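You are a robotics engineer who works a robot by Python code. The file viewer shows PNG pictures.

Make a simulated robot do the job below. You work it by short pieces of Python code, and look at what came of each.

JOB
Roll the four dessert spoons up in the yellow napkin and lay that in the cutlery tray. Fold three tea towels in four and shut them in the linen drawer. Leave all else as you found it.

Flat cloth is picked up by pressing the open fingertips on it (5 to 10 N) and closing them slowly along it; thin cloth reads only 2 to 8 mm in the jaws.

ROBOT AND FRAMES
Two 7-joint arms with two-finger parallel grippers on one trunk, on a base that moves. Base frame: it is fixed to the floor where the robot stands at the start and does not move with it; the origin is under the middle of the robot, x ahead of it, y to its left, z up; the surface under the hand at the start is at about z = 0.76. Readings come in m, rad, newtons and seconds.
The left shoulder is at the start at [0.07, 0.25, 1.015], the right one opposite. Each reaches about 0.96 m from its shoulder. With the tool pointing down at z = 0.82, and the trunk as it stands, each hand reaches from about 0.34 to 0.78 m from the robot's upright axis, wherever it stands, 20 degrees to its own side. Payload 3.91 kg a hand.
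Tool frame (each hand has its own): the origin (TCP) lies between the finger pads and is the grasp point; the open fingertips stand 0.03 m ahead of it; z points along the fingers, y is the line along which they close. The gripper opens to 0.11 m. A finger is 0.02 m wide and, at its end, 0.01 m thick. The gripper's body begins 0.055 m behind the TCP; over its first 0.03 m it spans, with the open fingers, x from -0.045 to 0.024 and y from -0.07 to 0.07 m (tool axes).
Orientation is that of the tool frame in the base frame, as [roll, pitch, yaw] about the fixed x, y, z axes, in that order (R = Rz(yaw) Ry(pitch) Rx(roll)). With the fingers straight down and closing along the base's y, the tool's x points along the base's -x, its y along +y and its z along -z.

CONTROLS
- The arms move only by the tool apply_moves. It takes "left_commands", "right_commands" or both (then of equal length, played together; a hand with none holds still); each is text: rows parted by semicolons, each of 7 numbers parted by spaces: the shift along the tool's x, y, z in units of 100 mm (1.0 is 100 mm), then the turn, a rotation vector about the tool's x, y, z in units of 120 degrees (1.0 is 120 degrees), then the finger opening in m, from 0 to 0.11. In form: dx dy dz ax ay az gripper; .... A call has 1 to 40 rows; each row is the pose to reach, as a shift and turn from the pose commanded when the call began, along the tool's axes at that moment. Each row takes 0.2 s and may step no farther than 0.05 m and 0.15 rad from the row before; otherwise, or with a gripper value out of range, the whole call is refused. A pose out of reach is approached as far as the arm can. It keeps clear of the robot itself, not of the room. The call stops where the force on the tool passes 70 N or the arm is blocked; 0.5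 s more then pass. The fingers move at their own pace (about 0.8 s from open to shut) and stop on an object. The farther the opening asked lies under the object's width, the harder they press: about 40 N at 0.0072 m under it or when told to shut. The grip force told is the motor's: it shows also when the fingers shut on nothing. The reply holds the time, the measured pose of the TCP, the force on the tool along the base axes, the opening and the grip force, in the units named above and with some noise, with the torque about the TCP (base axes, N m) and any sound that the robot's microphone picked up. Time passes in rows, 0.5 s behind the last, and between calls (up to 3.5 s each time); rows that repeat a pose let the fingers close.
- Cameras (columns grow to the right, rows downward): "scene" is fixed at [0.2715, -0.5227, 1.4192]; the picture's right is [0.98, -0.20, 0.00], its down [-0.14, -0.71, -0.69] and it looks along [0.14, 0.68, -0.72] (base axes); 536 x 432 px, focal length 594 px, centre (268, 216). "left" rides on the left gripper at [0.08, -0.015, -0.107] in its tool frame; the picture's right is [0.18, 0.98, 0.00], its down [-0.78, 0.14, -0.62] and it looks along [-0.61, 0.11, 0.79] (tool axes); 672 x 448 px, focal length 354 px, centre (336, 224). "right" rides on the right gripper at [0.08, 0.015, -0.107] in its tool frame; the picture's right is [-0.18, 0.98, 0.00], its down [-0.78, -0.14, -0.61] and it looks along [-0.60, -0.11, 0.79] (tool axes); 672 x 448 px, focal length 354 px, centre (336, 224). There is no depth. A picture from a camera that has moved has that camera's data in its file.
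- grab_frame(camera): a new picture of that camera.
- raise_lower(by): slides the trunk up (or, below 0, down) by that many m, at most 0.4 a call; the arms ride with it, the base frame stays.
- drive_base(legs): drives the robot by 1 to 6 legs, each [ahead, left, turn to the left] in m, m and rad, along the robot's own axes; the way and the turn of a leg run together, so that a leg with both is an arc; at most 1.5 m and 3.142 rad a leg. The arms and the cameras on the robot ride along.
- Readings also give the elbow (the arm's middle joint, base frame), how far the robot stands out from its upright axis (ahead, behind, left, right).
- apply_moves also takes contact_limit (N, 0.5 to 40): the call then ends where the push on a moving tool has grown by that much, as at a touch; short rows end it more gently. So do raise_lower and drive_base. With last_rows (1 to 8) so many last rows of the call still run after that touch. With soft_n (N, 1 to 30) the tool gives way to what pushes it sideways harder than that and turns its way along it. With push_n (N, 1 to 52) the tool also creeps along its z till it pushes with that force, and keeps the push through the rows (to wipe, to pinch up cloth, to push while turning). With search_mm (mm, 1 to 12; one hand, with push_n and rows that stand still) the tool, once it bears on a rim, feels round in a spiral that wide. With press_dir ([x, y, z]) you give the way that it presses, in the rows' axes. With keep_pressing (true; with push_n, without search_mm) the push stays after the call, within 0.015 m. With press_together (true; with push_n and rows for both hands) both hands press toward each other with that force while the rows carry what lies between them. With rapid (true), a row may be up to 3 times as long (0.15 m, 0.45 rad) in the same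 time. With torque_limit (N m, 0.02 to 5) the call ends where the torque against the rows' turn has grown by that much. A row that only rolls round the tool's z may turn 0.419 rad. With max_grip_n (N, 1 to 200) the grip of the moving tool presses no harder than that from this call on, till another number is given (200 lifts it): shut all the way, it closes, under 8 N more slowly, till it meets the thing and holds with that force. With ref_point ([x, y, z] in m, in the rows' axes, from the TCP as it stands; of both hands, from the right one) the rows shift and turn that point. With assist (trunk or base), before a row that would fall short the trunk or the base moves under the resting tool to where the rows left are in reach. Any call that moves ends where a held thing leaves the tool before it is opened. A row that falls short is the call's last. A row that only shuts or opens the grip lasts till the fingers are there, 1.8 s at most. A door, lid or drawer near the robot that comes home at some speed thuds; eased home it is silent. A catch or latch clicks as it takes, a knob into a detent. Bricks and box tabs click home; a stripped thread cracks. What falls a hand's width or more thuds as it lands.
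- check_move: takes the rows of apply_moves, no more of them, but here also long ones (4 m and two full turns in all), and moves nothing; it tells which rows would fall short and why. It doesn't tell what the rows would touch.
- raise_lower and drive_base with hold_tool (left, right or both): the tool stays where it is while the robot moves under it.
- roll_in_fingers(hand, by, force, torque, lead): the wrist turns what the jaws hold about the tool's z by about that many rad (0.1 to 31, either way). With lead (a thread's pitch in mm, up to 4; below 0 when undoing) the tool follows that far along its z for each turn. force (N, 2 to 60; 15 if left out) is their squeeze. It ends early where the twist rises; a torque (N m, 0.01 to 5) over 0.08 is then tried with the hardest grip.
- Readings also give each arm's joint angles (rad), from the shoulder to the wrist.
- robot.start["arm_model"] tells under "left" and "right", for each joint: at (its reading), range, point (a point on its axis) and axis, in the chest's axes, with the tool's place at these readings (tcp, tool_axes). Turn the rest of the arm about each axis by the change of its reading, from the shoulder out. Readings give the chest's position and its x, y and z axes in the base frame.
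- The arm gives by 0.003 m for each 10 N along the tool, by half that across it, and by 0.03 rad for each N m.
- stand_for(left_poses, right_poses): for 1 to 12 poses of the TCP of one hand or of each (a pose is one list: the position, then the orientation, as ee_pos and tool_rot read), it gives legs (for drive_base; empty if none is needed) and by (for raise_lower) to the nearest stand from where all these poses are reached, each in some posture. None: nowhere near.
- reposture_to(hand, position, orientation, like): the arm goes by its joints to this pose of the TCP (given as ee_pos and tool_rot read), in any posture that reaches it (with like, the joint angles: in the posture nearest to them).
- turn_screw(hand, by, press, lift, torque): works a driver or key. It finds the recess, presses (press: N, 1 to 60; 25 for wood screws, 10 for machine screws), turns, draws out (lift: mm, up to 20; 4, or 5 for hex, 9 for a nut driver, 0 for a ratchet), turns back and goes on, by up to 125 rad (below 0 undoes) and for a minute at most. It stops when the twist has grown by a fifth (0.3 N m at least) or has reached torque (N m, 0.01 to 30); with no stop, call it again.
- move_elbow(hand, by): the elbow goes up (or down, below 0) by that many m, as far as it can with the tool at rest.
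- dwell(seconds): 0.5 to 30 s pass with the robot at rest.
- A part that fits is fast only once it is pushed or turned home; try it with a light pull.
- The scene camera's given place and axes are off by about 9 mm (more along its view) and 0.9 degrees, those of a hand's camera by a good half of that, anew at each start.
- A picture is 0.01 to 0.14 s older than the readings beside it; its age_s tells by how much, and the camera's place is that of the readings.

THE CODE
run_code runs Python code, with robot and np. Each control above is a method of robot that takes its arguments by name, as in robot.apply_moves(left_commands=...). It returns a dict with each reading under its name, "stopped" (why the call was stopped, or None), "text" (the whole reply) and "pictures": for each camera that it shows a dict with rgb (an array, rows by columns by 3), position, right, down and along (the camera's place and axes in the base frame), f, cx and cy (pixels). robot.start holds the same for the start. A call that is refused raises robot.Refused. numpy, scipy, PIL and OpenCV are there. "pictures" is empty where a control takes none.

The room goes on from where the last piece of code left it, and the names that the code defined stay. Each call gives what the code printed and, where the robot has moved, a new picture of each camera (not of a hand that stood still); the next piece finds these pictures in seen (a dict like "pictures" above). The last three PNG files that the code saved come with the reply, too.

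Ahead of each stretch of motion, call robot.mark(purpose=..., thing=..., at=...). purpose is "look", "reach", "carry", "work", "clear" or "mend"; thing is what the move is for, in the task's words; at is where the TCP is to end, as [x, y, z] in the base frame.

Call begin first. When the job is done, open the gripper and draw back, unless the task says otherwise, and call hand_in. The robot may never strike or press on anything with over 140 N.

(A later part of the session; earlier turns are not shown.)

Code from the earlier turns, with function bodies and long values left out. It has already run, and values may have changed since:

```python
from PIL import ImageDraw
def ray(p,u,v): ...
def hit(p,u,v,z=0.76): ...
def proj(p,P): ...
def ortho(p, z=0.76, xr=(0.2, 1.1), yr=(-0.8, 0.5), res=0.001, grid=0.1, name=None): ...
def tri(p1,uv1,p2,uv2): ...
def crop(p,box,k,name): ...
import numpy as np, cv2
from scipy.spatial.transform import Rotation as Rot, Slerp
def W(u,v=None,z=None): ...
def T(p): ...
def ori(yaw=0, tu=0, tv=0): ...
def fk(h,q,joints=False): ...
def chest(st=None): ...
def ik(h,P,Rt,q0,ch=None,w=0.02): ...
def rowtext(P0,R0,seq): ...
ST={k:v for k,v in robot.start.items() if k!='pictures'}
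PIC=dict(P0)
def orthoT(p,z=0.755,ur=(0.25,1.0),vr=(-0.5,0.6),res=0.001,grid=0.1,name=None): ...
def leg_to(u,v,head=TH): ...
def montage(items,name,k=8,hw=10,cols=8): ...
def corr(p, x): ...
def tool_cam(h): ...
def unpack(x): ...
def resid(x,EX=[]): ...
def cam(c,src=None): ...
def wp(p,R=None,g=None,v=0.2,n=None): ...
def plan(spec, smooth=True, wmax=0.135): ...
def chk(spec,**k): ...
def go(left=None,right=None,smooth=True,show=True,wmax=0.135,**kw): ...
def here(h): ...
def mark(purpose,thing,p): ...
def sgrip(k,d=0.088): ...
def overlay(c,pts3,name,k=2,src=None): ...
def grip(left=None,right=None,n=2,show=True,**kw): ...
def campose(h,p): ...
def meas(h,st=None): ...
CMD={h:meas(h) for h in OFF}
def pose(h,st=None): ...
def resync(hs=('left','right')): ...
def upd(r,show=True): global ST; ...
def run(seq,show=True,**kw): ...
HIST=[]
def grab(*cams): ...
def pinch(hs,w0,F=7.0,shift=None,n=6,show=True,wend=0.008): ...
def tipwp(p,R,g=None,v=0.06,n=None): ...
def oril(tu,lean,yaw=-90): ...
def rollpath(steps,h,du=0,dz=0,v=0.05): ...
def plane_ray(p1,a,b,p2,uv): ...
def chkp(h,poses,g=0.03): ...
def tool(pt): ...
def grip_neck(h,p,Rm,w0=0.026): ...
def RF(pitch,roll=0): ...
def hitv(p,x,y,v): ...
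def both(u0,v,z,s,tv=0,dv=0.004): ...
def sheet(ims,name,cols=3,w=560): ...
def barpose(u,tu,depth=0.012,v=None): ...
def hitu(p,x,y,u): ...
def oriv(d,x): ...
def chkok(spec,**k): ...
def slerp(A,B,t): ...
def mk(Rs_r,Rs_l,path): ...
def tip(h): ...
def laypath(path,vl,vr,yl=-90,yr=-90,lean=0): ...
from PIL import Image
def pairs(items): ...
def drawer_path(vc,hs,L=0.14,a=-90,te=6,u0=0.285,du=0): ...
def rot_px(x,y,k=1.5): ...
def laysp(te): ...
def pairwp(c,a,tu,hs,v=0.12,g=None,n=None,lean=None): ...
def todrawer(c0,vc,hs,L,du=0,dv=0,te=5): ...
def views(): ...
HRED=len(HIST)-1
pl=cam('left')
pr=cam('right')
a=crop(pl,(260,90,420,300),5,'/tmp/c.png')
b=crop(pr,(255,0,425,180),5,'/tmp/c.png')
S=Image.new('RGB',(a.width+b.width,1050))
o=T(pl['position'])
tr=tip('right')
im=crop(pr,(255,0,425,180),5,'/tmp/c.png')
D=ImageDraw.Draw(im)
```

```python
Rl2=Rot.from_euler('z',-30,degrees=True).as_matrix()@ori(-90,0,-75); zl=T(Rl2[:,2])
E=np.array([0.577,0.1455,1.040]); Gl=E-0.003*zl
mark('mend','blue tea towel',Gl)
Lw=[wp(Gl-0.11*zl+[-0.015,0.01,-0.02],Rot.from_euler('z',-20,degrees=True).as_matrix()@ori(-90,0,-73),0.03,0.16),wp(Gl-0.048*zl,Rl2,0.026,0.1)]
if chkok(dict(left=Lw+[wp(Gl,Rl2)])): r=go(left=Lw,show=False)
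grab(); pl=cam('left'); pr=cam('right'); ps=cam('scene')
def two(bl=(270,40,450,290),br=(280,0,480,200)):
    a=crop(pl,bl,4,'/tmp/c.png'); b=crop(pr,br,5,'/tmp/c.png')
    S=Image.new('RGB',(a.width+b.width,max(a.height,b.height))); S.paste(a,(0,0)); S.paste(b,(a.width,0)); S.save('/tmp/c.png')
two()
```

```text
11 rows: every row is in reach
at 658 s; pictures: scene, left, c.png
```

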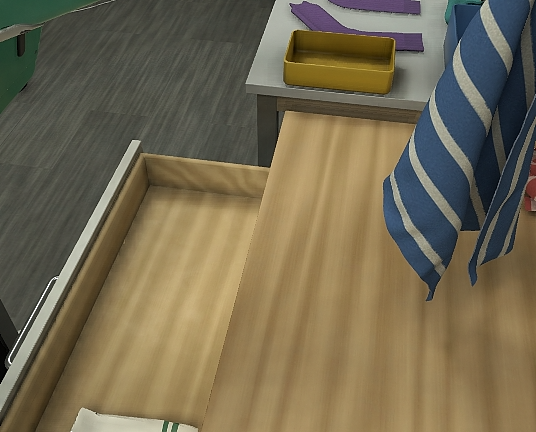

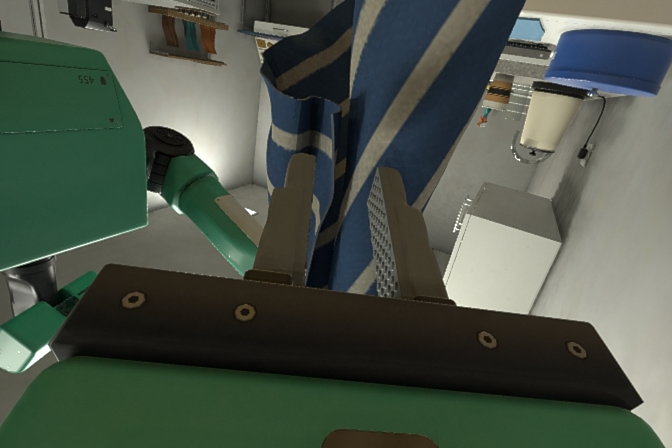

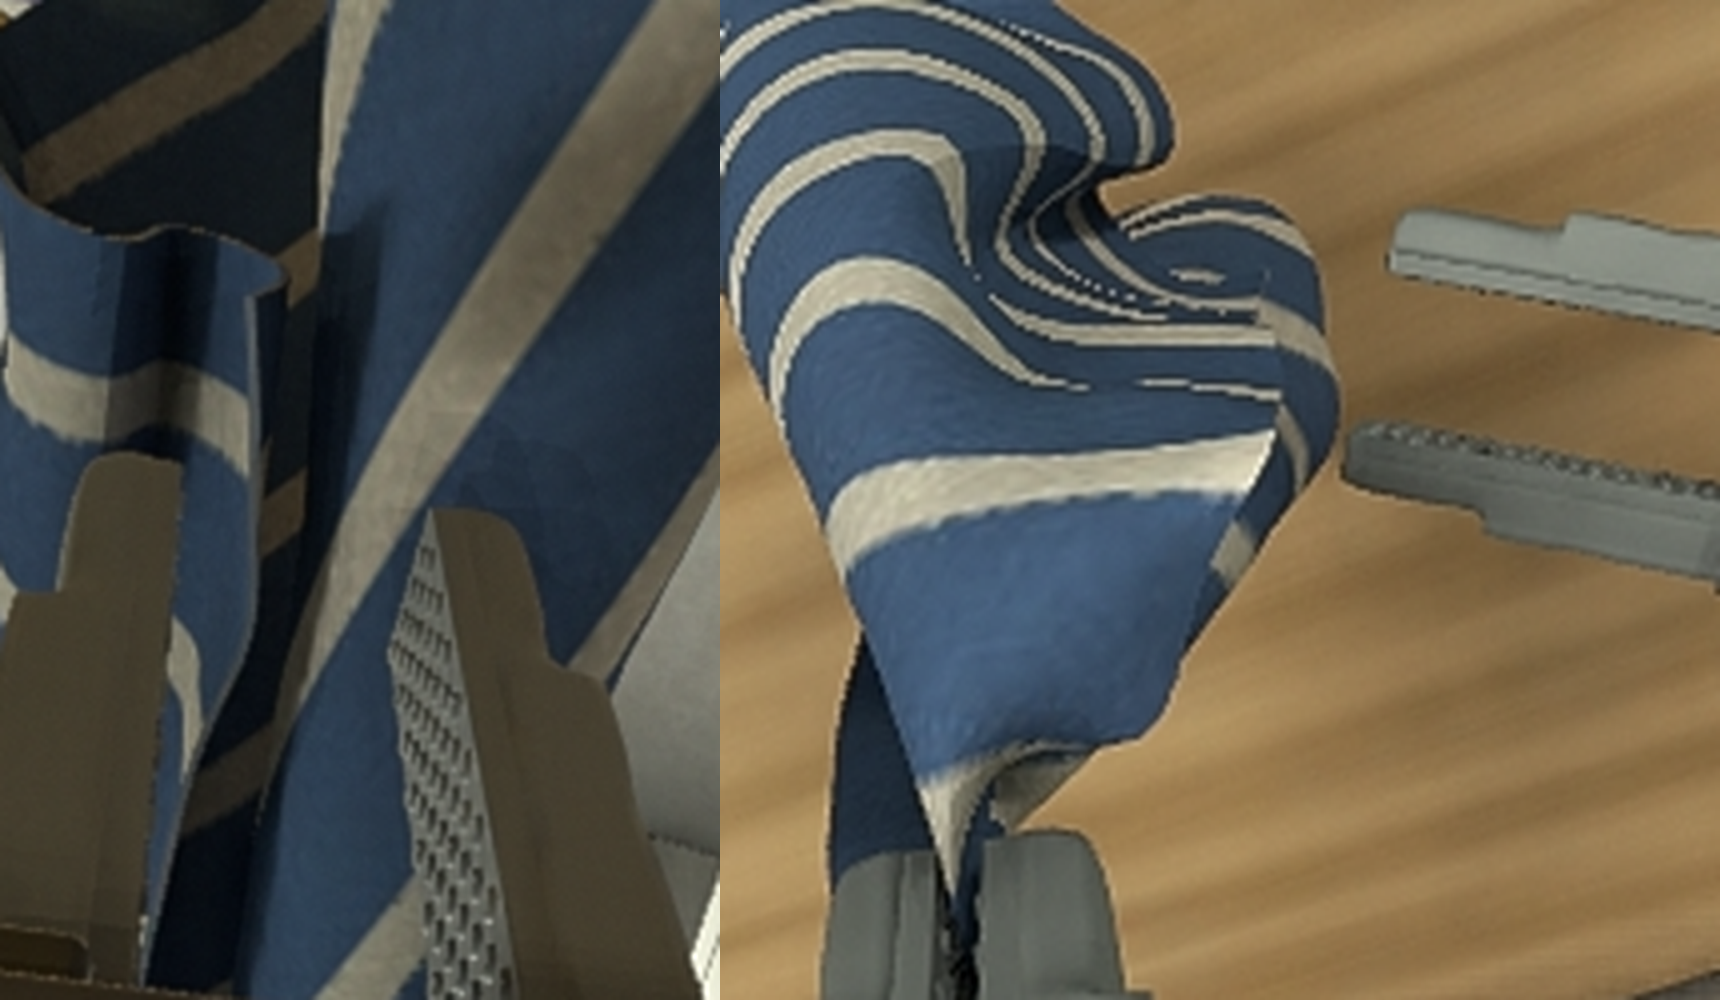

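```python
P,Rm=meas('left')
def tl(p): return (Rm.T@(p-P)).round(4)
for nm,a,b in [('corner',(331.7,114.2),(389.4,54)),('stripe1',(270+250/4,40+440/4),(280+(1260-720)/5,303/5)),('stripe2',(270+200/4,40+720/4),(280+(1274-720)/5,335/5))]:
    p,e=tri(pl,a,pr,b); print(nm,T(p).round(4),tl(p),round(e,4))
# body: two views of the left camera, stripe meeting the silhouette is not fixed; use the stripe centre lines
plo=cam('left',HIST[HRED])
for a in [(270+400/4,40+450/4),(270+480/4,40+335/4),(270+350/4,40+550/4)]:
    best=None
    for t in np.linspace(0,1,60):
        b=np.array([260+500/5,90+400/5])*(1-t)+np.array([260+790/5,90+10/5])*t
        p,e=tri(pl,a,plo,b)
        if best is None or e<best[0]: best=(e,p,t)
    print('body',T(best[1]).round(3),tl(best[1]),round(best[0],4),round(best[2],2))
```

```text
corner [0.5705 0.147  1.0198] [ 0.0174 -0.0072  0.0582] 0.0003
stripe1 [0.573  0.1435 1.0368] [ 0.0005 -0.0033  0.0555] 0.0014
stripe2 [0.5732 0.1431 1.0753] [-0.0368 -0.003   0.0457] 0.0026
body [0.574 0.1   1.026] [0.0016 0.0196 0.0945] 0.0326 0.0
body [0.576 0.072 1.019] [0.0016 0.0344 0.1183] 0.0133 0.0
body [0.575 0.123 1.029] [0.0036 0.0086 0.0735] 0.0469 0.0
at 658 s; pictures: none, as the robot has not moved
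```

```python
P,Rm=CMD['left']; Pn=P+Rm@np.array([0.0,-0.0055,0.054]); Pm=P+Rm@np.array([0,-0.005,0.015])
mark('mend','blue tea towel',T(Pn))
r=go(left=[wp(T(Pm),Rm,0.02,0.05),wp(T(Pn),Rm,0.02,0.05)],smooth=False,show=False)
grab(); pl=cam('left'); pr=cam('right'); two()
```

```text
at 659 s; pictures: scene, left, c.png
```

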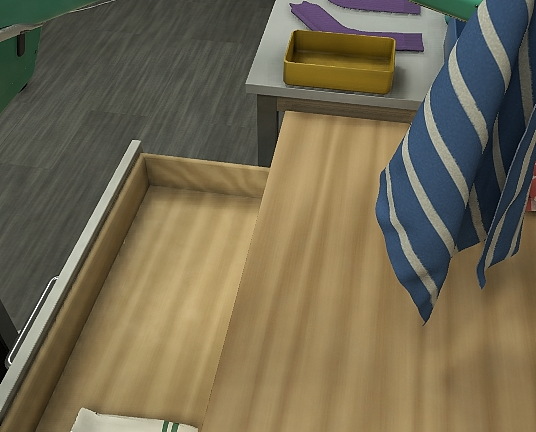

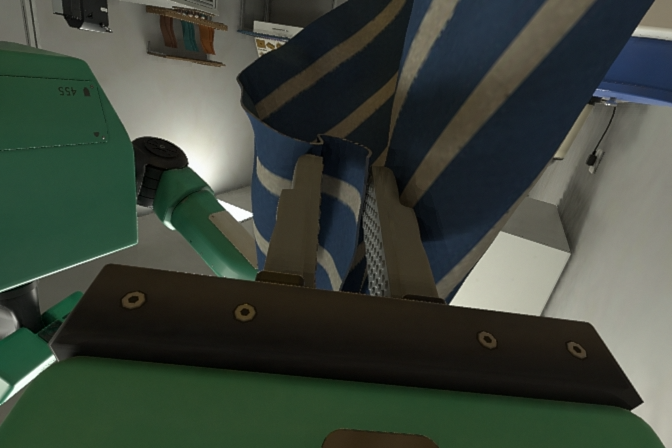

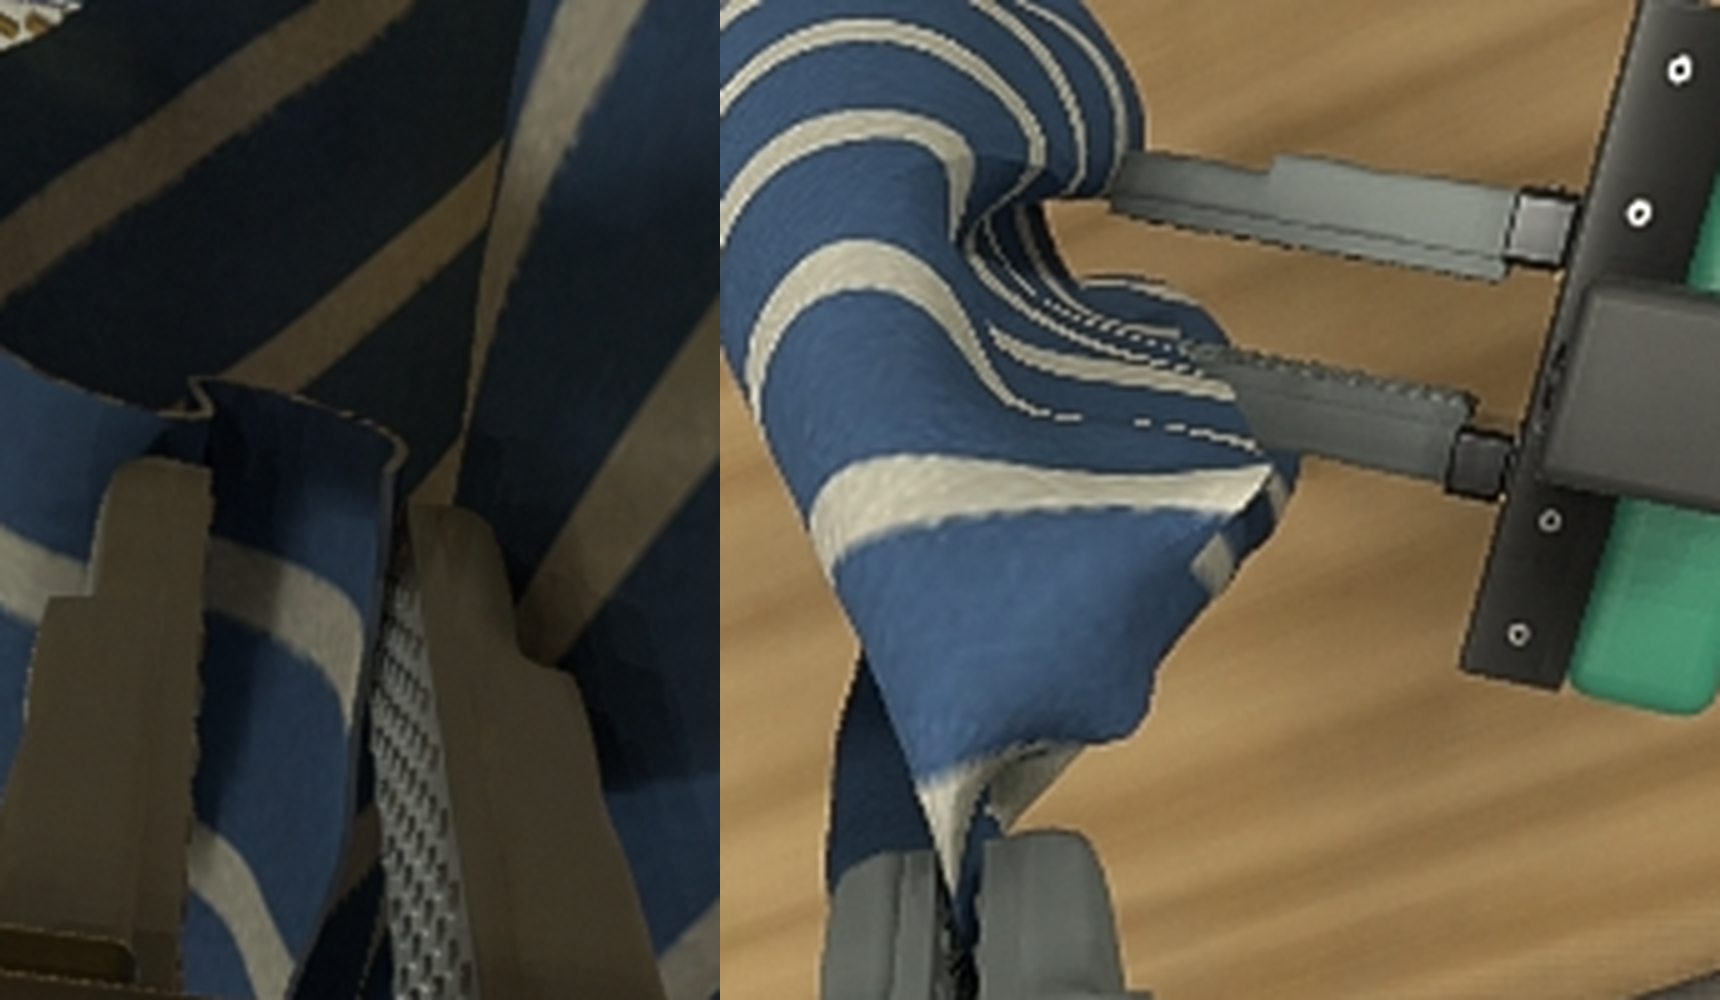

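```python
grab(); pl=cam('left'); pr=cam('right'); P,Rm=meas('left')
a=crop(pl,(270,100,430,290),5,'/tmp/c.png'); b=crop(pr,(310,10,430,130),8,'/tmp/c.png')
Da=ImageDraw.Draw(a); Db=ImageDraw.Draw(b)
for x in (0.0,0.0175):
  for z,col in ((0.0,'red'),(0.01,'yellow'),(0.02,'lime'),(0.03,'cyan')):
    q=P+Rm@np.array([x,0.006,z])
    uv=proj(pl,q[None])[0][0]; X,Y=(uv[0]-270)*5,(uv[1]-100)*5; Da.ellipse([X-3,Y-3,X+3,Y+3],fill=col)
    uv=proj(pr,q[None])[0][0]; X,Y=(uv[0]-310)*8,(uv[1]-10)*8; Db.ellipse([X-3,Y-3,X+3,Y+3],fill=col)
S=Image.new('RGB',(a.width+b.width,960)); S.paste(a,(0,0)); S.paste(b,(a.width,0)); S.save('/tmp/c.png')
```

```text
at 662 s; pictures: c.png
```

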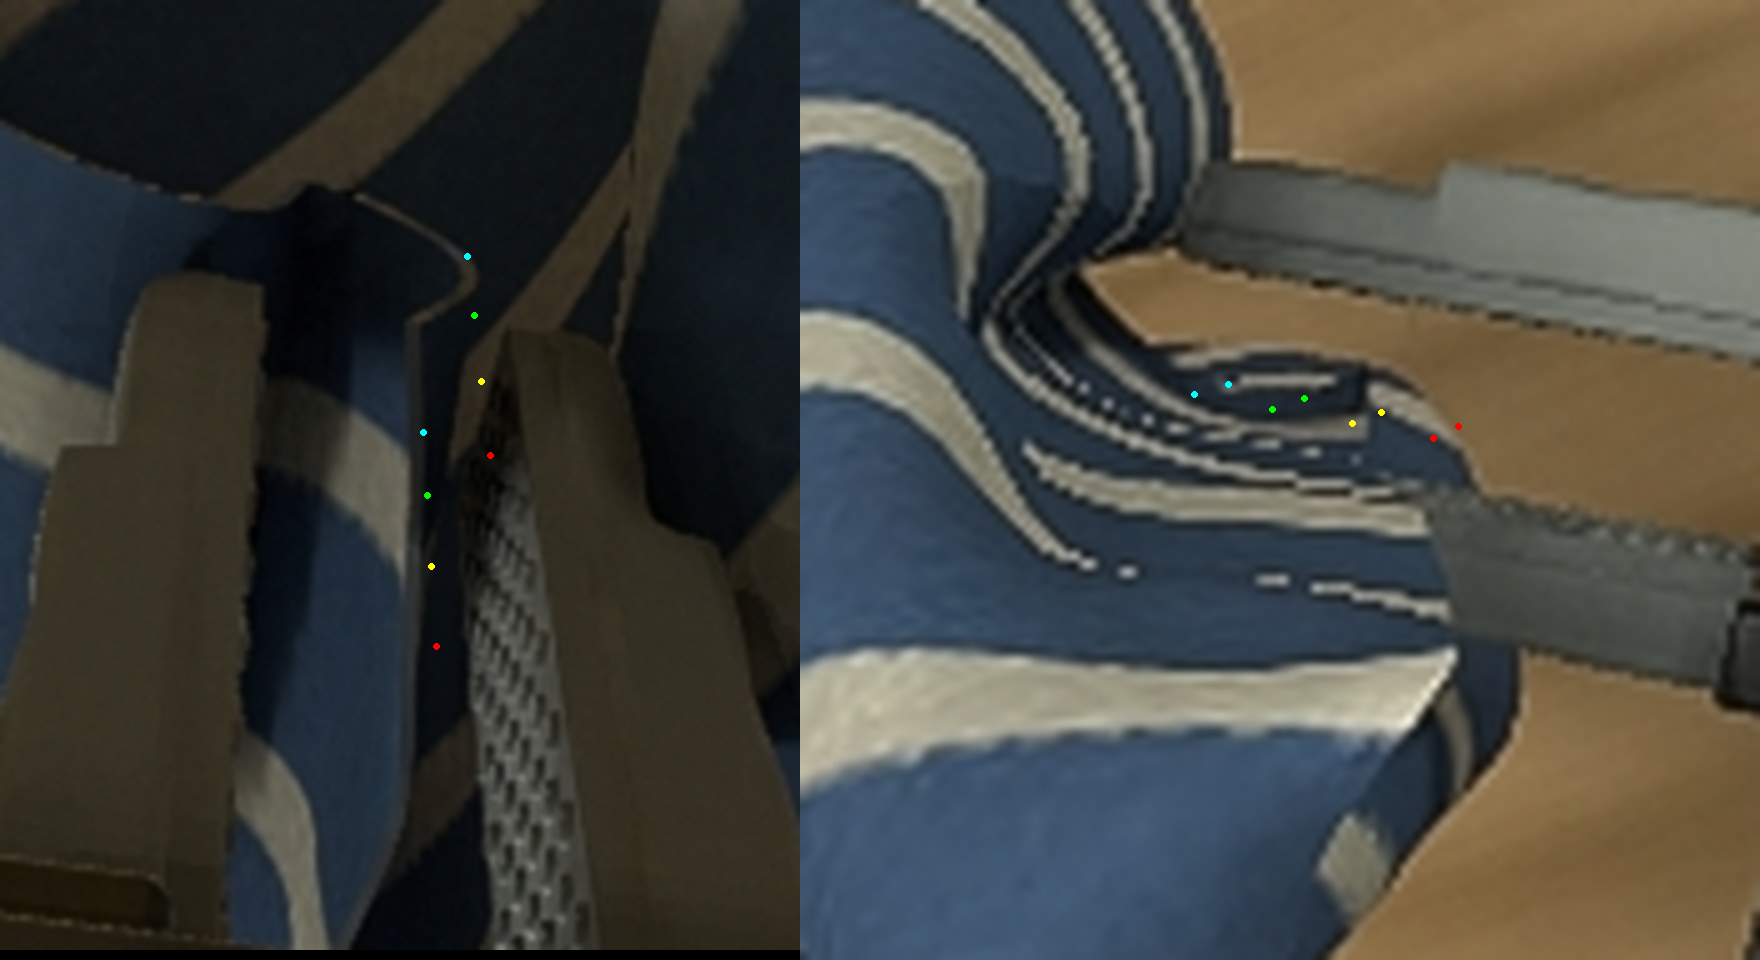

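```python
mark('mend','blue tea towel',[0.68,0.19,1.22])
r=go(left=[wp(here('left'),None,0.0,n=5)],show=False); print(ST['left_grip_width'],ST['left_finger_force'],tip('left'),tip('right'))
Rz=lambda a: Rot.from_euler('z',a,degrees=True).as_matrix()
Lw=[tipwp([0.59,0.15,1.07],Rz(-18)@ori(-90,0,-54),v=0.15),tipwp([0.63,0.185,1.13],Rz(-6)@ori(-90,3,-32),v=0.15),tipwp([0.68,0.187,1.195],ori(-90,6,-12),v=0.15)]
Rw=[tipwp([0.61,0.045,1.25],ori(-40,0,3),v=0.15),tipwp([0.645,-0.015,1.215],ori(-68,4,8),v=0.15),tipwp([0.68,-0.055,1.162],ori(-90,6,12),v=0.15)]
for l,rr in zip(Lw,Rw): print(np.linalg.norm((l['p']+0.03*T(l['R'][:,2]))-(rr['p']+0.03*T(rr['R'][:,2]))))
if chkok(dict(left=Lw,right=Rw)): r=go(left=Lw,right=Rw,max_grip_n=30)
print(T(ST['right_elbow']))
```

```text
0.002 39.9 [0.5578 0.1211 1.0323] [0.5871 0.0961 1.2602]
0.20934421415458315
0.21783020910791973
0.2442396364229197
11 rows: every row is in reach
L uvz [0.676  0.1924 1.226 ] zdir [ 0.11 -0.2  -0.97] yaw -91 w 0.002 gf 39.8 F [-0.5  0.5  0.2] q [ 1.83  0.45 -1.55  1.15  1.82 -1.57 -0.84]
R uvz [ 0.678  -0.0613  1.1906] zdir [ 0.11  0.2  -0.97] yaw -89 w 0.0024 gf 29.5 F [ 0.6  0.1 -0.2] q [ 1.87  0.4  -1.72  1.16 -1.23  1.43 -0.82]
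[ 0.3691 -0.3381  1.3429]
at 667 s; pictures: scene, right, left
```

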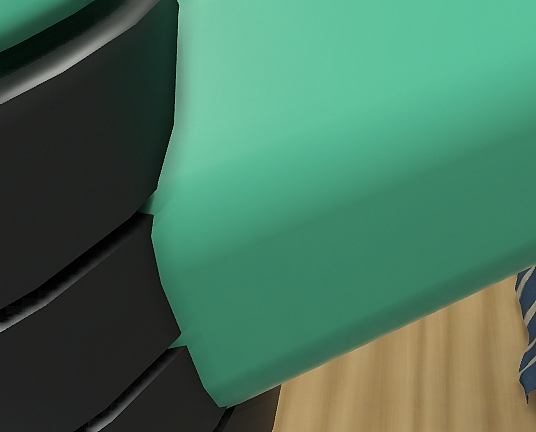

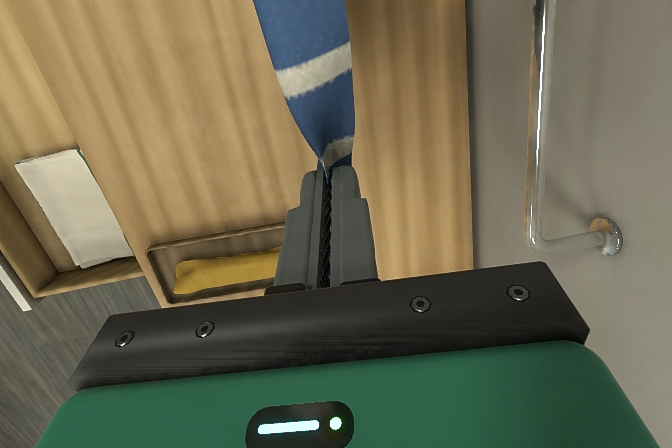

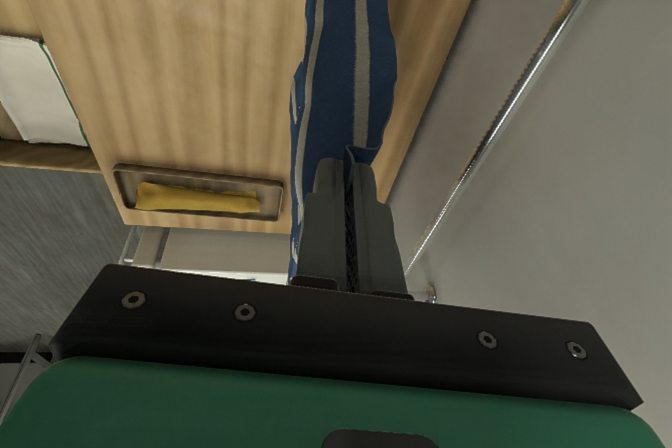

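```python
vl,vr=0.2,-0.046
pathL=[(0.752,1.172,8,.15,12),(0.738,1.135,8,.15,10),(0.66,1.06,12,.17,8),(0.51,0.91,22,.2,5),(0.403,0.805,30,.17,2),(0.373,0.772,33,.07,0)]
off=[(0,-0.034),(0,-0.034),(0.008,-0.027),(0.02,-0.016),(0.03,-0.005),(0.033,0)]
Lw=[tipwp([u,vl,z],ori(-90,tu,-ll),v=s) for u,z,tu,s,ll in pathL]
Rw=[tipwp([u+o[0],vr,z+o[1]],ori(-90,tu,ll),v=s) for (u,z,tu,s,ll),o in zip(pathL,off)]
mark('mend','blue tea towel',[0.36,vl,0.8])
if chkok(dict(left=Lw,right=Rw)): r=go(left=Lw,right=Rw)
```

```text
24 rows: every row is in reach
L uvz [0.3581 0.2009 0.7956] zdir [ 0.54 -0.   -0.84] yaw -90 w 0.002 gf 39.9 F [-1.   0.4  0.2] q [ 1.16  0.69 -2.07  2.21  0.23 -1.36  0.34]
R uvz [ 0.389  -0.0446  0.7964] zdir [ 0.54 -0.   -0.84] yaw -90 w 0.0024 gf 29.4 F [-0.1  0.6  0.2] q [ 1.35  0.43 -2.22  2.09 -2.74  1.32  0.52]
at 673 s; pictures: scene, right, left
```

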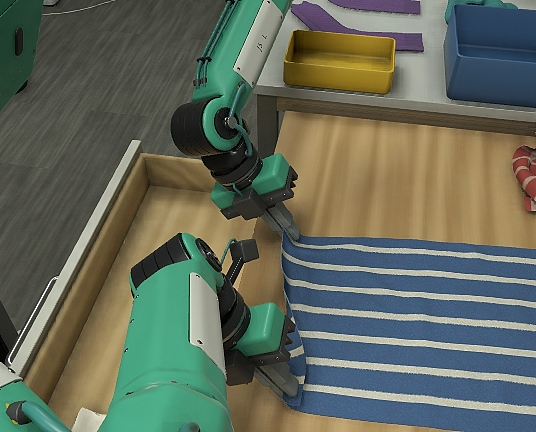

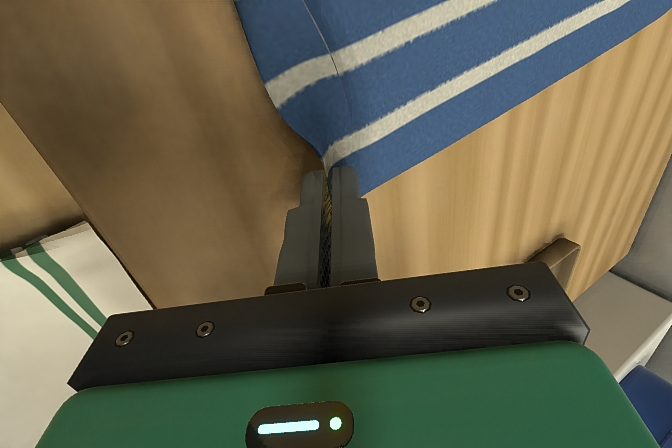

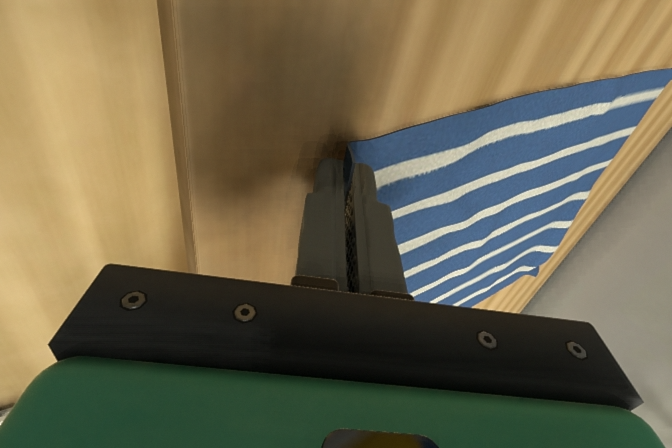

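```python
mark('clear','blue tea towel',[0.55,0.2,0.9])
Lw=[tipwp([0.371,vl,0.773],ori(-90,32),0.010,0.05,2),tipwp([0.36,vl,0.78],ori(-90,26),0.024,0.05,2),tipwp([0.345,vl,0.80],ori(-90,14),0.028,0.1),tipwp([0.42,0.2,0.87],ori(-90,6),0.045,0.2),tipwp([0.555,0.205,0.88],ori(-90,0),0.054,0.2)]
Rw=[tipwp([0.403,vr,0.773],ori(-90,32),0.010,0.05,2),tipwp([0.382,vr,0.779],ori(-90,26),0.024,0.07,2),tipwp([0.35,vr,0.795],ori(-90,14),0.028,0.1),tipwp([0.42,-0.04,0.87],ori(-90,6),0.045,0.2),tipwp([0.555,-0.035,0.89],ori(-90,0),0.054,0.2)]
if chkok(dict(left=Lw,right=Rw)): r=go(left=Lw,right=Rw,max_grip_n=200)
grab()
ims=[orthoT(cam(c),z=0.762,ur=(0.28,0.85),vr=(-0.17,0.30),res=0.0008,grid=0.05) for c in ('left','right','scene')]
sheet(ims,'/tmp/s.png',cols=3,w=588)
```

```text
13 rows: every row is in reach
L uvz [0.5551 0.2026 0.9103] zdir [ 0. -0. -1.] yaw -90 w 0.0543 gf 0.0 F [-0.2  0.3 -0.7] q [ 1.49  0.58 -1.8   1.6   1.49 -1.3  -0.53]
R uvz [ 0.5559 -0.0354  0.9192] zdir [-0. -0. -1.] yaw -90 w 0.0542 gf 0.2 F [-0.5  0.   1. ] q [ 1.61  0.4  -1.94  1.54 -1.53  1.21 -0.44]
at 677 s; pictures: scene, right, left, s.png
```

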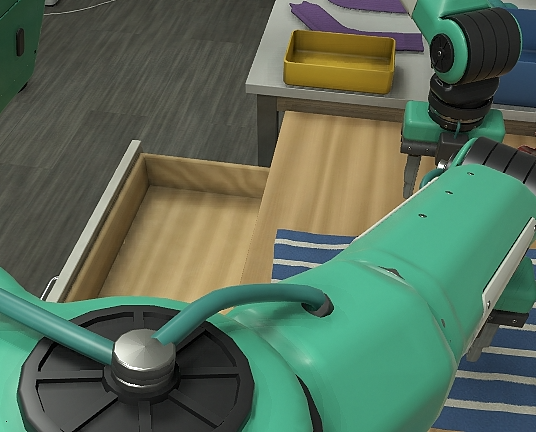

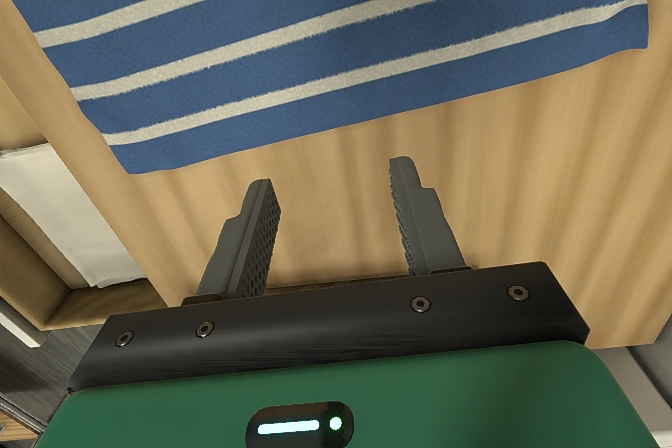

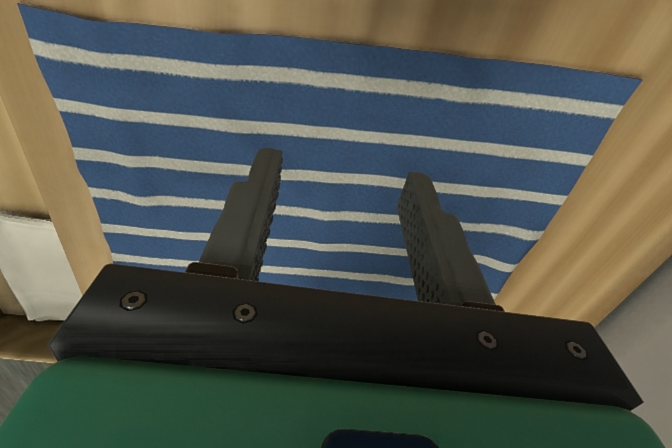

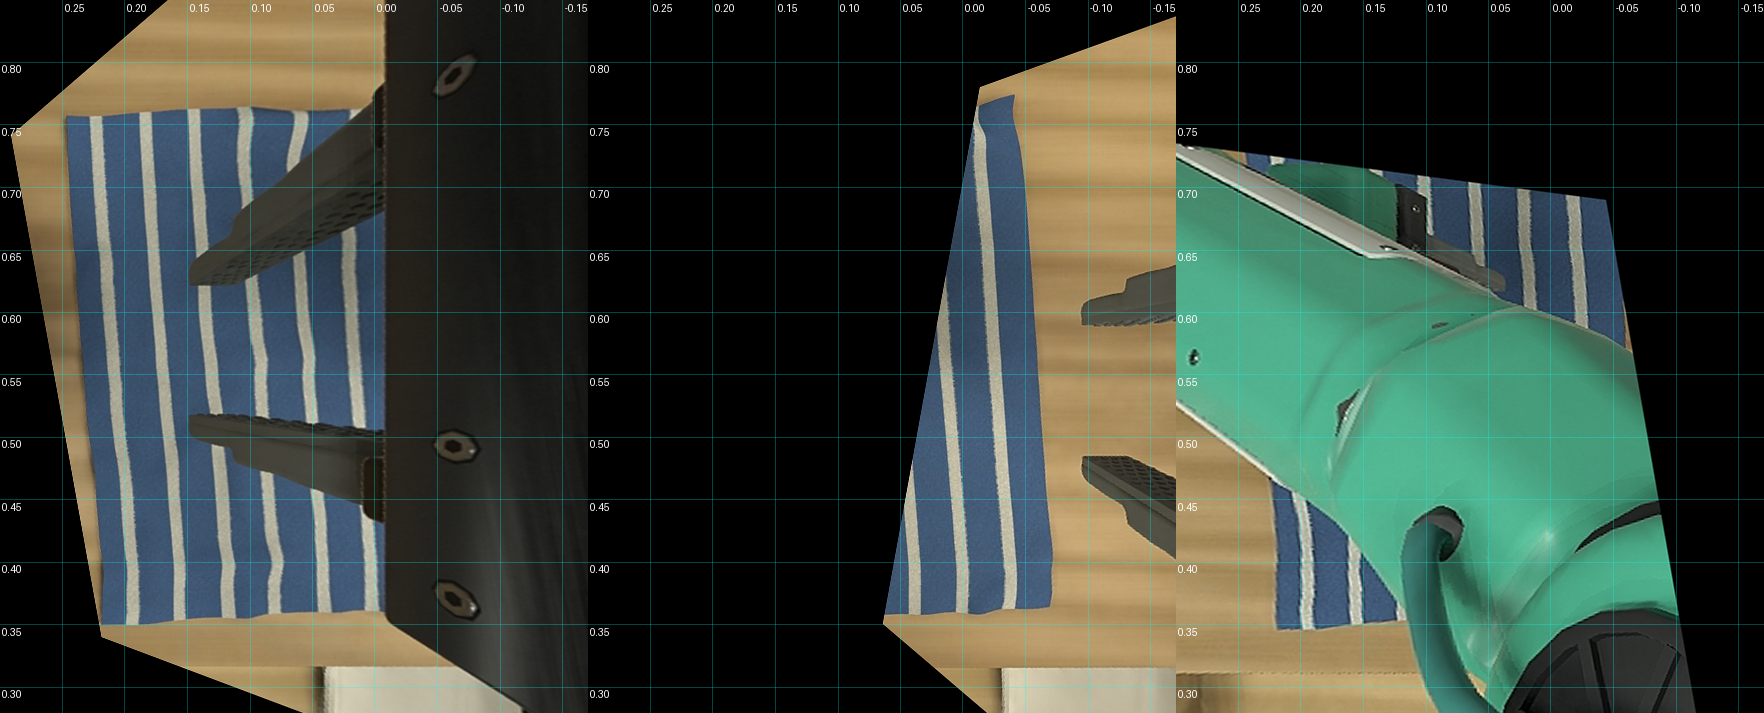

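```python
pl=cam('left'); pr=cam('right')
c1=T(hit(pl,17,3,0.7615)); c2=T(hit(pl,643,78,0.7615)); c3=T(hit(pr,648,47.5,0.7615)); c4=T(hit(pr,129,174,0.7615)); print(c1,c2,c3,c4)
ml=(c1+c2)/2; mr=(c3+c4)/2; mr[1]-=0.002; sd=(ml-mr)/np.linalg.norm(ml-mr); ang=np.degrees(np.arctan2(-sd[0],sd[1])); print(ang,ml,mr)
PL=ml-0.017*sd; PR=mr+0.017*sd
mark('mend','blue tea towel',[PL[0],PL[1],0.79])
r=go(left=[wp([PL[0],PL[1],0.82],ori(-90+ang),0.054,0.14),wp([PL[0],PL[1],0.7945],ori(-90+ang),0.054,0.05)],
     right=[wp([PR[0],PR[1],0.82],ori(-90+ang),0.054,0.14),wp([PR[0],PR[1],0.7945],ori(-90+ang),0.054,0.05)],show=False)
r=pinch(['left','right'],0.054,F=7,n=6)
def side(c,a,tu,hs,v=0.12,g=None,n=None):
    e=np.array([-np.cos(np.radians(a)),-np.sin(np.radians(a)),0.0]); c=np.array(c,float)
    return tipwp(c+hs*e,ori(a,tu),g,v,n),tipwp(c-hs*e,ori(a,tu),g,v,n)
def sides(items):
    z=[side(*it) for it in items]; return dict(left=[a for a,b in z],right=[b for a,b in z])
if 0.001<ST['left_grip_width']<0.005 and 0.001<ST['right_grip_width']<0.005:
    hsb=np.linalg.norm((here('left')-here('right'))[:2])/2; cb=(here('left')+here('right'))/2; print(hsb)
    sp=sides([((cb[0],cb[1],0.80),-90+ang,0,hsb,0.08),((0.575,0.075,0.90),-88,0,hsb,0.15),((0.60,0.06,0.97),-90,0,hsb,0.15)])
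    r=go(**sp,max_grip_n=30)
```

```text
[0.3499 0.2192 0.7615] [0.7575 0.2481 0.7615] [ 0.7757 -0.0407  0.7615] [ 0.3651 -0.0693  0.7615]
3.283089810180035 [0.5537 0.2337 0.7615] [ 0.5704 -0.057   0.7615]
L uvz [0.5561 0.2173 0.7914] zdir [ 0. -0. -1.] yaw -87 w 0.0023 gf 36.7 F [ 0.6 -1.5  7.6] q [ 1.32  0.53 -1.85  1.45  1.38 -1.14 -0.53]
R uvz [ 0.5696 -0.0396  0.792 ] zdir [ 0. -0. -1.] yaw -87 w 0.0025 gf 38.2 F [-0.7  1.7  6. ] q [ 1.4   0.32 -1.99  1.32 -1.63  1.07 -0.58]
0.1286425147351616
L uvz [0.5991 0.1879 0.9994] zdir [-0.  0. -1.] yaw -90 w 0.0023 gf 36.9 F [ 0.5 -1.  -0.4] q [ 1.6   0.51 -1.72  1.47  1.61 -1.44 -0.61]
R uvz [ 0.5979 -0.0719  0.9975] zdir [-0.  0. -1.] yaw -90 w 0.0025 gf 37.9 F [-0.   1.9  0. ] q [ 1.69  0.46 -1.86  1.46 -1.43  1.34 -0.6 ]
at 684 s; pictures: scene, right, left
```

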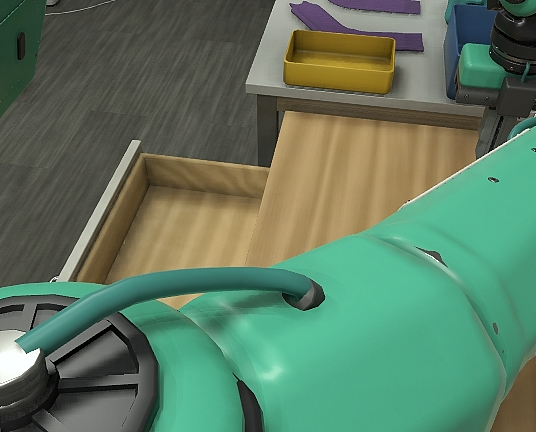

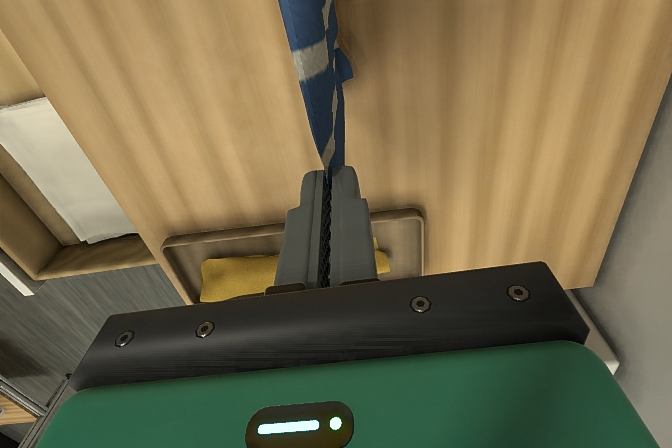

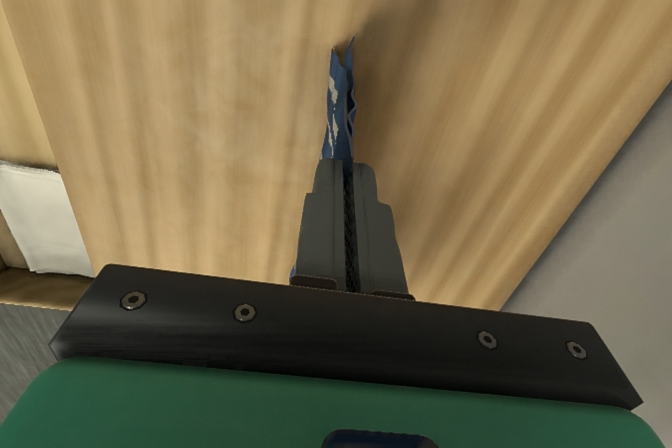

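```python
te=30; hs3=hsb-0.0005; vcn=0.057
sp=sides([((0.603,vcn,0.943),-90,1,hs3,0.1),((0.535,vcn,0.888),-90,te*0.4,hs3,0.15),((0.445,vcn,0.80),-90,te*0.85,hs3,0.15),((0.413,vcn,0.772),-90,te,hs3,0.07)])
mark('work','blue tea towel',[0.40,0.18,0.80])
if chkok(sp):
    r=go(**sp,show=False); print(tip('left'),tip('right'))
    mark('clear','blue tea towel',[0.39,0.056,0.89])
    sp=sides([((0.411,vcn,0.773),-90,te-1,hs3,0.05,0.010,2),((0.40,vcn,0.779),-90,te-6,hs3,0.05,0.024,2),((0.38,vcn,0.795),-90,10,hs3,0.08,0.026)])
    sp['left']+=[tipwp([0.37,0.14,0.85],ori(-50,2),0.045,0.2),tipwp([0.39,vcn,0.865],ori(0),0.06,0.2)]
    sp['right']+=[tipwp([0.50,-0.035,0.85],ori(-130,2),0.045,0.2),tipwp([0.59,vcn,0.865],ori(-180),0.06,0.2)]
    if chkok(sp): r=go(**sp,max_grip_n=200)
grab()
ims=[orthoT(cam(c),z=0.764,ur=(0.32,0.68),vr=(-0.15,0.26),res=0.0006,grid=0.05) for c in ('left','right')]
sheet(ims,'/tmp/s.png',cols=2,w=683)
```

```text
15 rows: every row is in reach
[0.4124 0.1848 0.7727] [ 0.4143 -0.0715  0.7729]
19 rows: every row is in reach
L uvz [0.3903 0.0577 0.8929] zdir [-0.  0. -1.] yaw 0 w 0.0598 gf 0.1 F [-0.2  0.2 -0.2] q [ 1.22  0.37 -1.59  1.93  1.2  -1.55  1.57]
R uvz [0.591  0.0573 0.8932] zdir [ 0. -0. -1.] yaw -180 w 0.0599 gf 0.1 F [ 0.3 -1.  -0.2] q [ 1.44  0.17 -1.78  1.24 -1.62  1.31  1.09]
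at 692 s; pictures: scene, right, left, s.png
```

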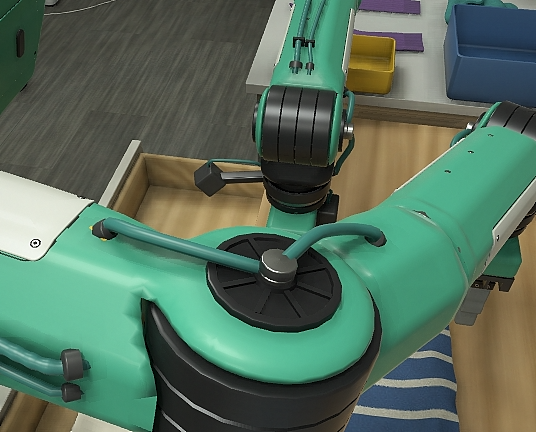

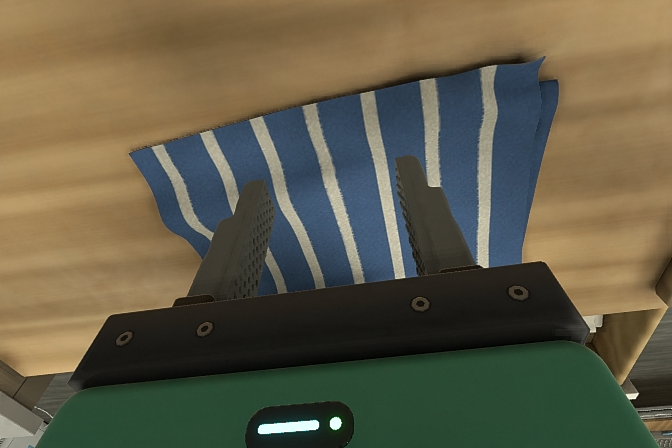

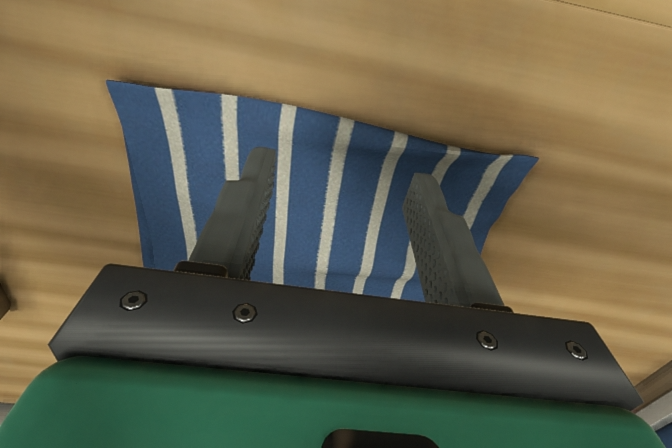

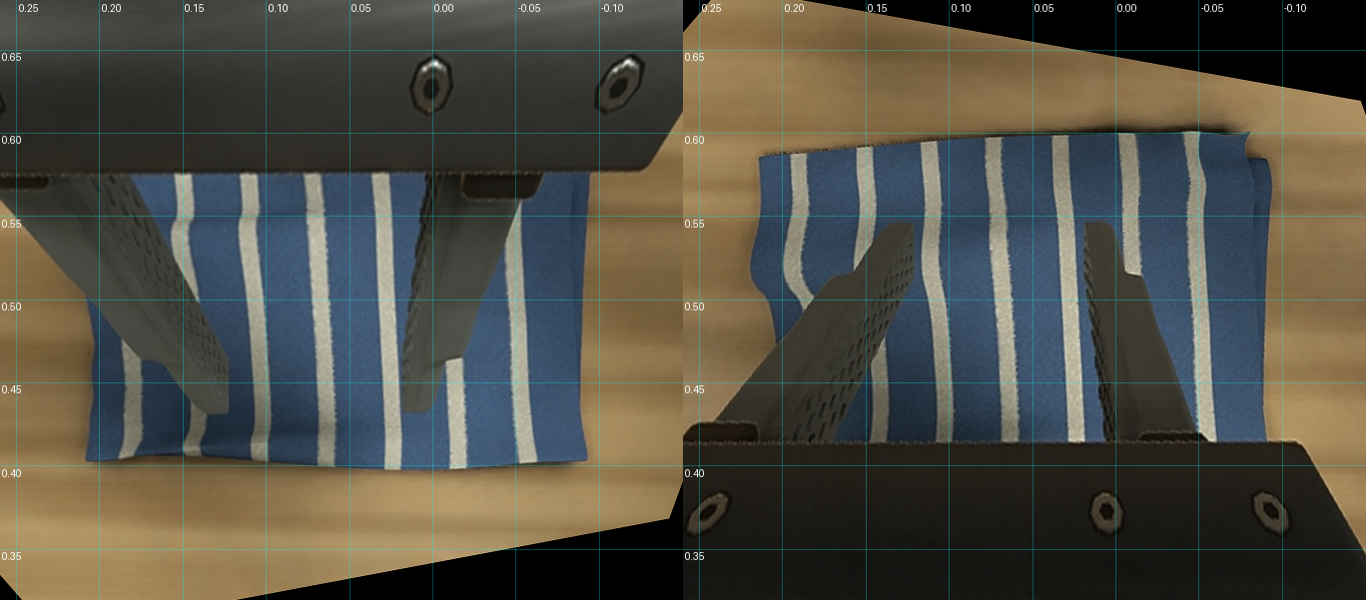

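```python
LEAN=3; hsq=0.0798; c0=(0.489,0.0605)
mark('reach','blue tea towel',[0.409,0.058,0.79])
sp=pairs([((c0[0],c0[1],0.795),1.5,0,hsq,0.12,0.05),((c0[0],c0[1],0.768),1.5,0,hsq,0.05,0.05)])
if chkok(sp):
    r=go(**sp,show=False); print(tip('left'),tip('right'),ST['left_ft_force'],ST['right_ft_force'])
    mark('work','blue tea towel',[0.409,0.058,0.79])
    r=pinch(['left','right'],0.05,F=8,n=7)
```

```text
7 rows: every row is in reach
[0.4091 0.0598 0.7677] [0.57   0.0643 0.7675] [0.2, -0.4, -0.1] [-0.8, 0.3, -0.8]
L uvz [0.4078 0.0589 0.7913] zdir [ 0.05  0.   -1.  ] yaw 1 w 0.0034 gf 37.0 F [0.4 0.8 7.1] q [ 1.09  0.35 -1.69  1.77  1.01 -1.4   1.52]
R uvz [0.5712 0.0638 0.7924] zdir [-0.05 -0.   -1.  ] yaw -179 w 0.0092 gf 7.3 F [ 0.1 -0.1  8.6] q [ 1.3   0.11 -1.83  1.11 -1.66  1.22  1.02]
at 703 s; pictures: scene, right, left
```

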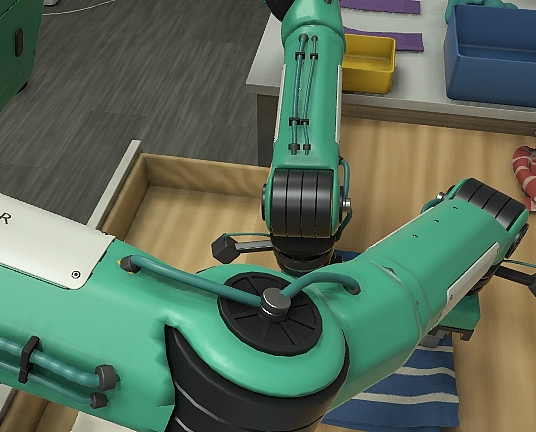

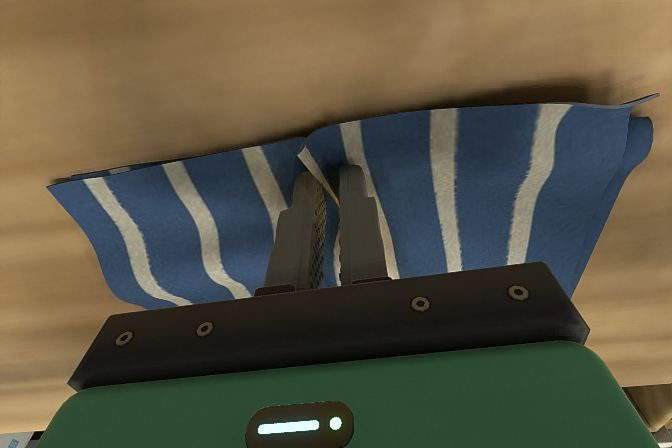

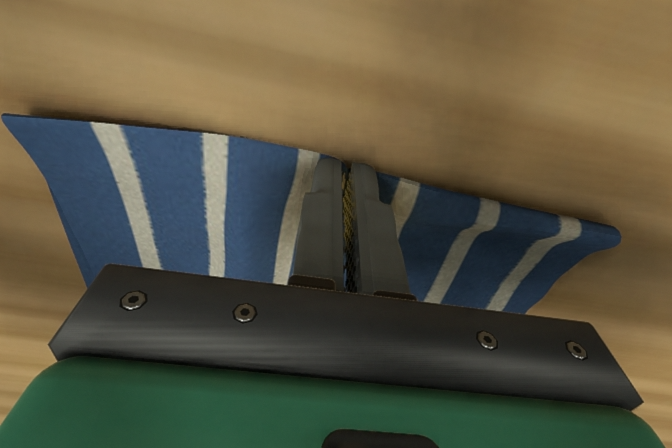

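```python
hsq=0.0803
LEAN=3; sp=pairs([((c0[0],c0[1]+0.001,0.7625),1.5,0,hsq,0.05,0.0,3),((c0[0],c0[1],0.80),1.5,0,hsq,0.07,0.0)])
r=go(**sp,max_grip_n=30)
grab(); pl=cam('left'); pr=cam('right'); two(bl=(250,80,430,290),br=(240,80,420,250))
```

```text
L uvz [0.4082 0.0599 0.8284] zdir [ 0.05  0.   -1.  ] yaw 1 w 0.0035 gf 36.7 F [-0.9  0.2  0.1] q [ 1.13  0.36 -1.65  1.83  1.05 -1.46  1.54]
R uvz [0.5714 0.0627 0.8294] zdir [-0.05 -0.01 -1.  ] yaw -179 w 0.0026 gf 40.3 F [0.7 0.3 0.3] q [ 1.35  0.14 -1.81  1.18 -1.64  1.27  1.05]
at 705 s; pictures: scene, right, left, c.png
```

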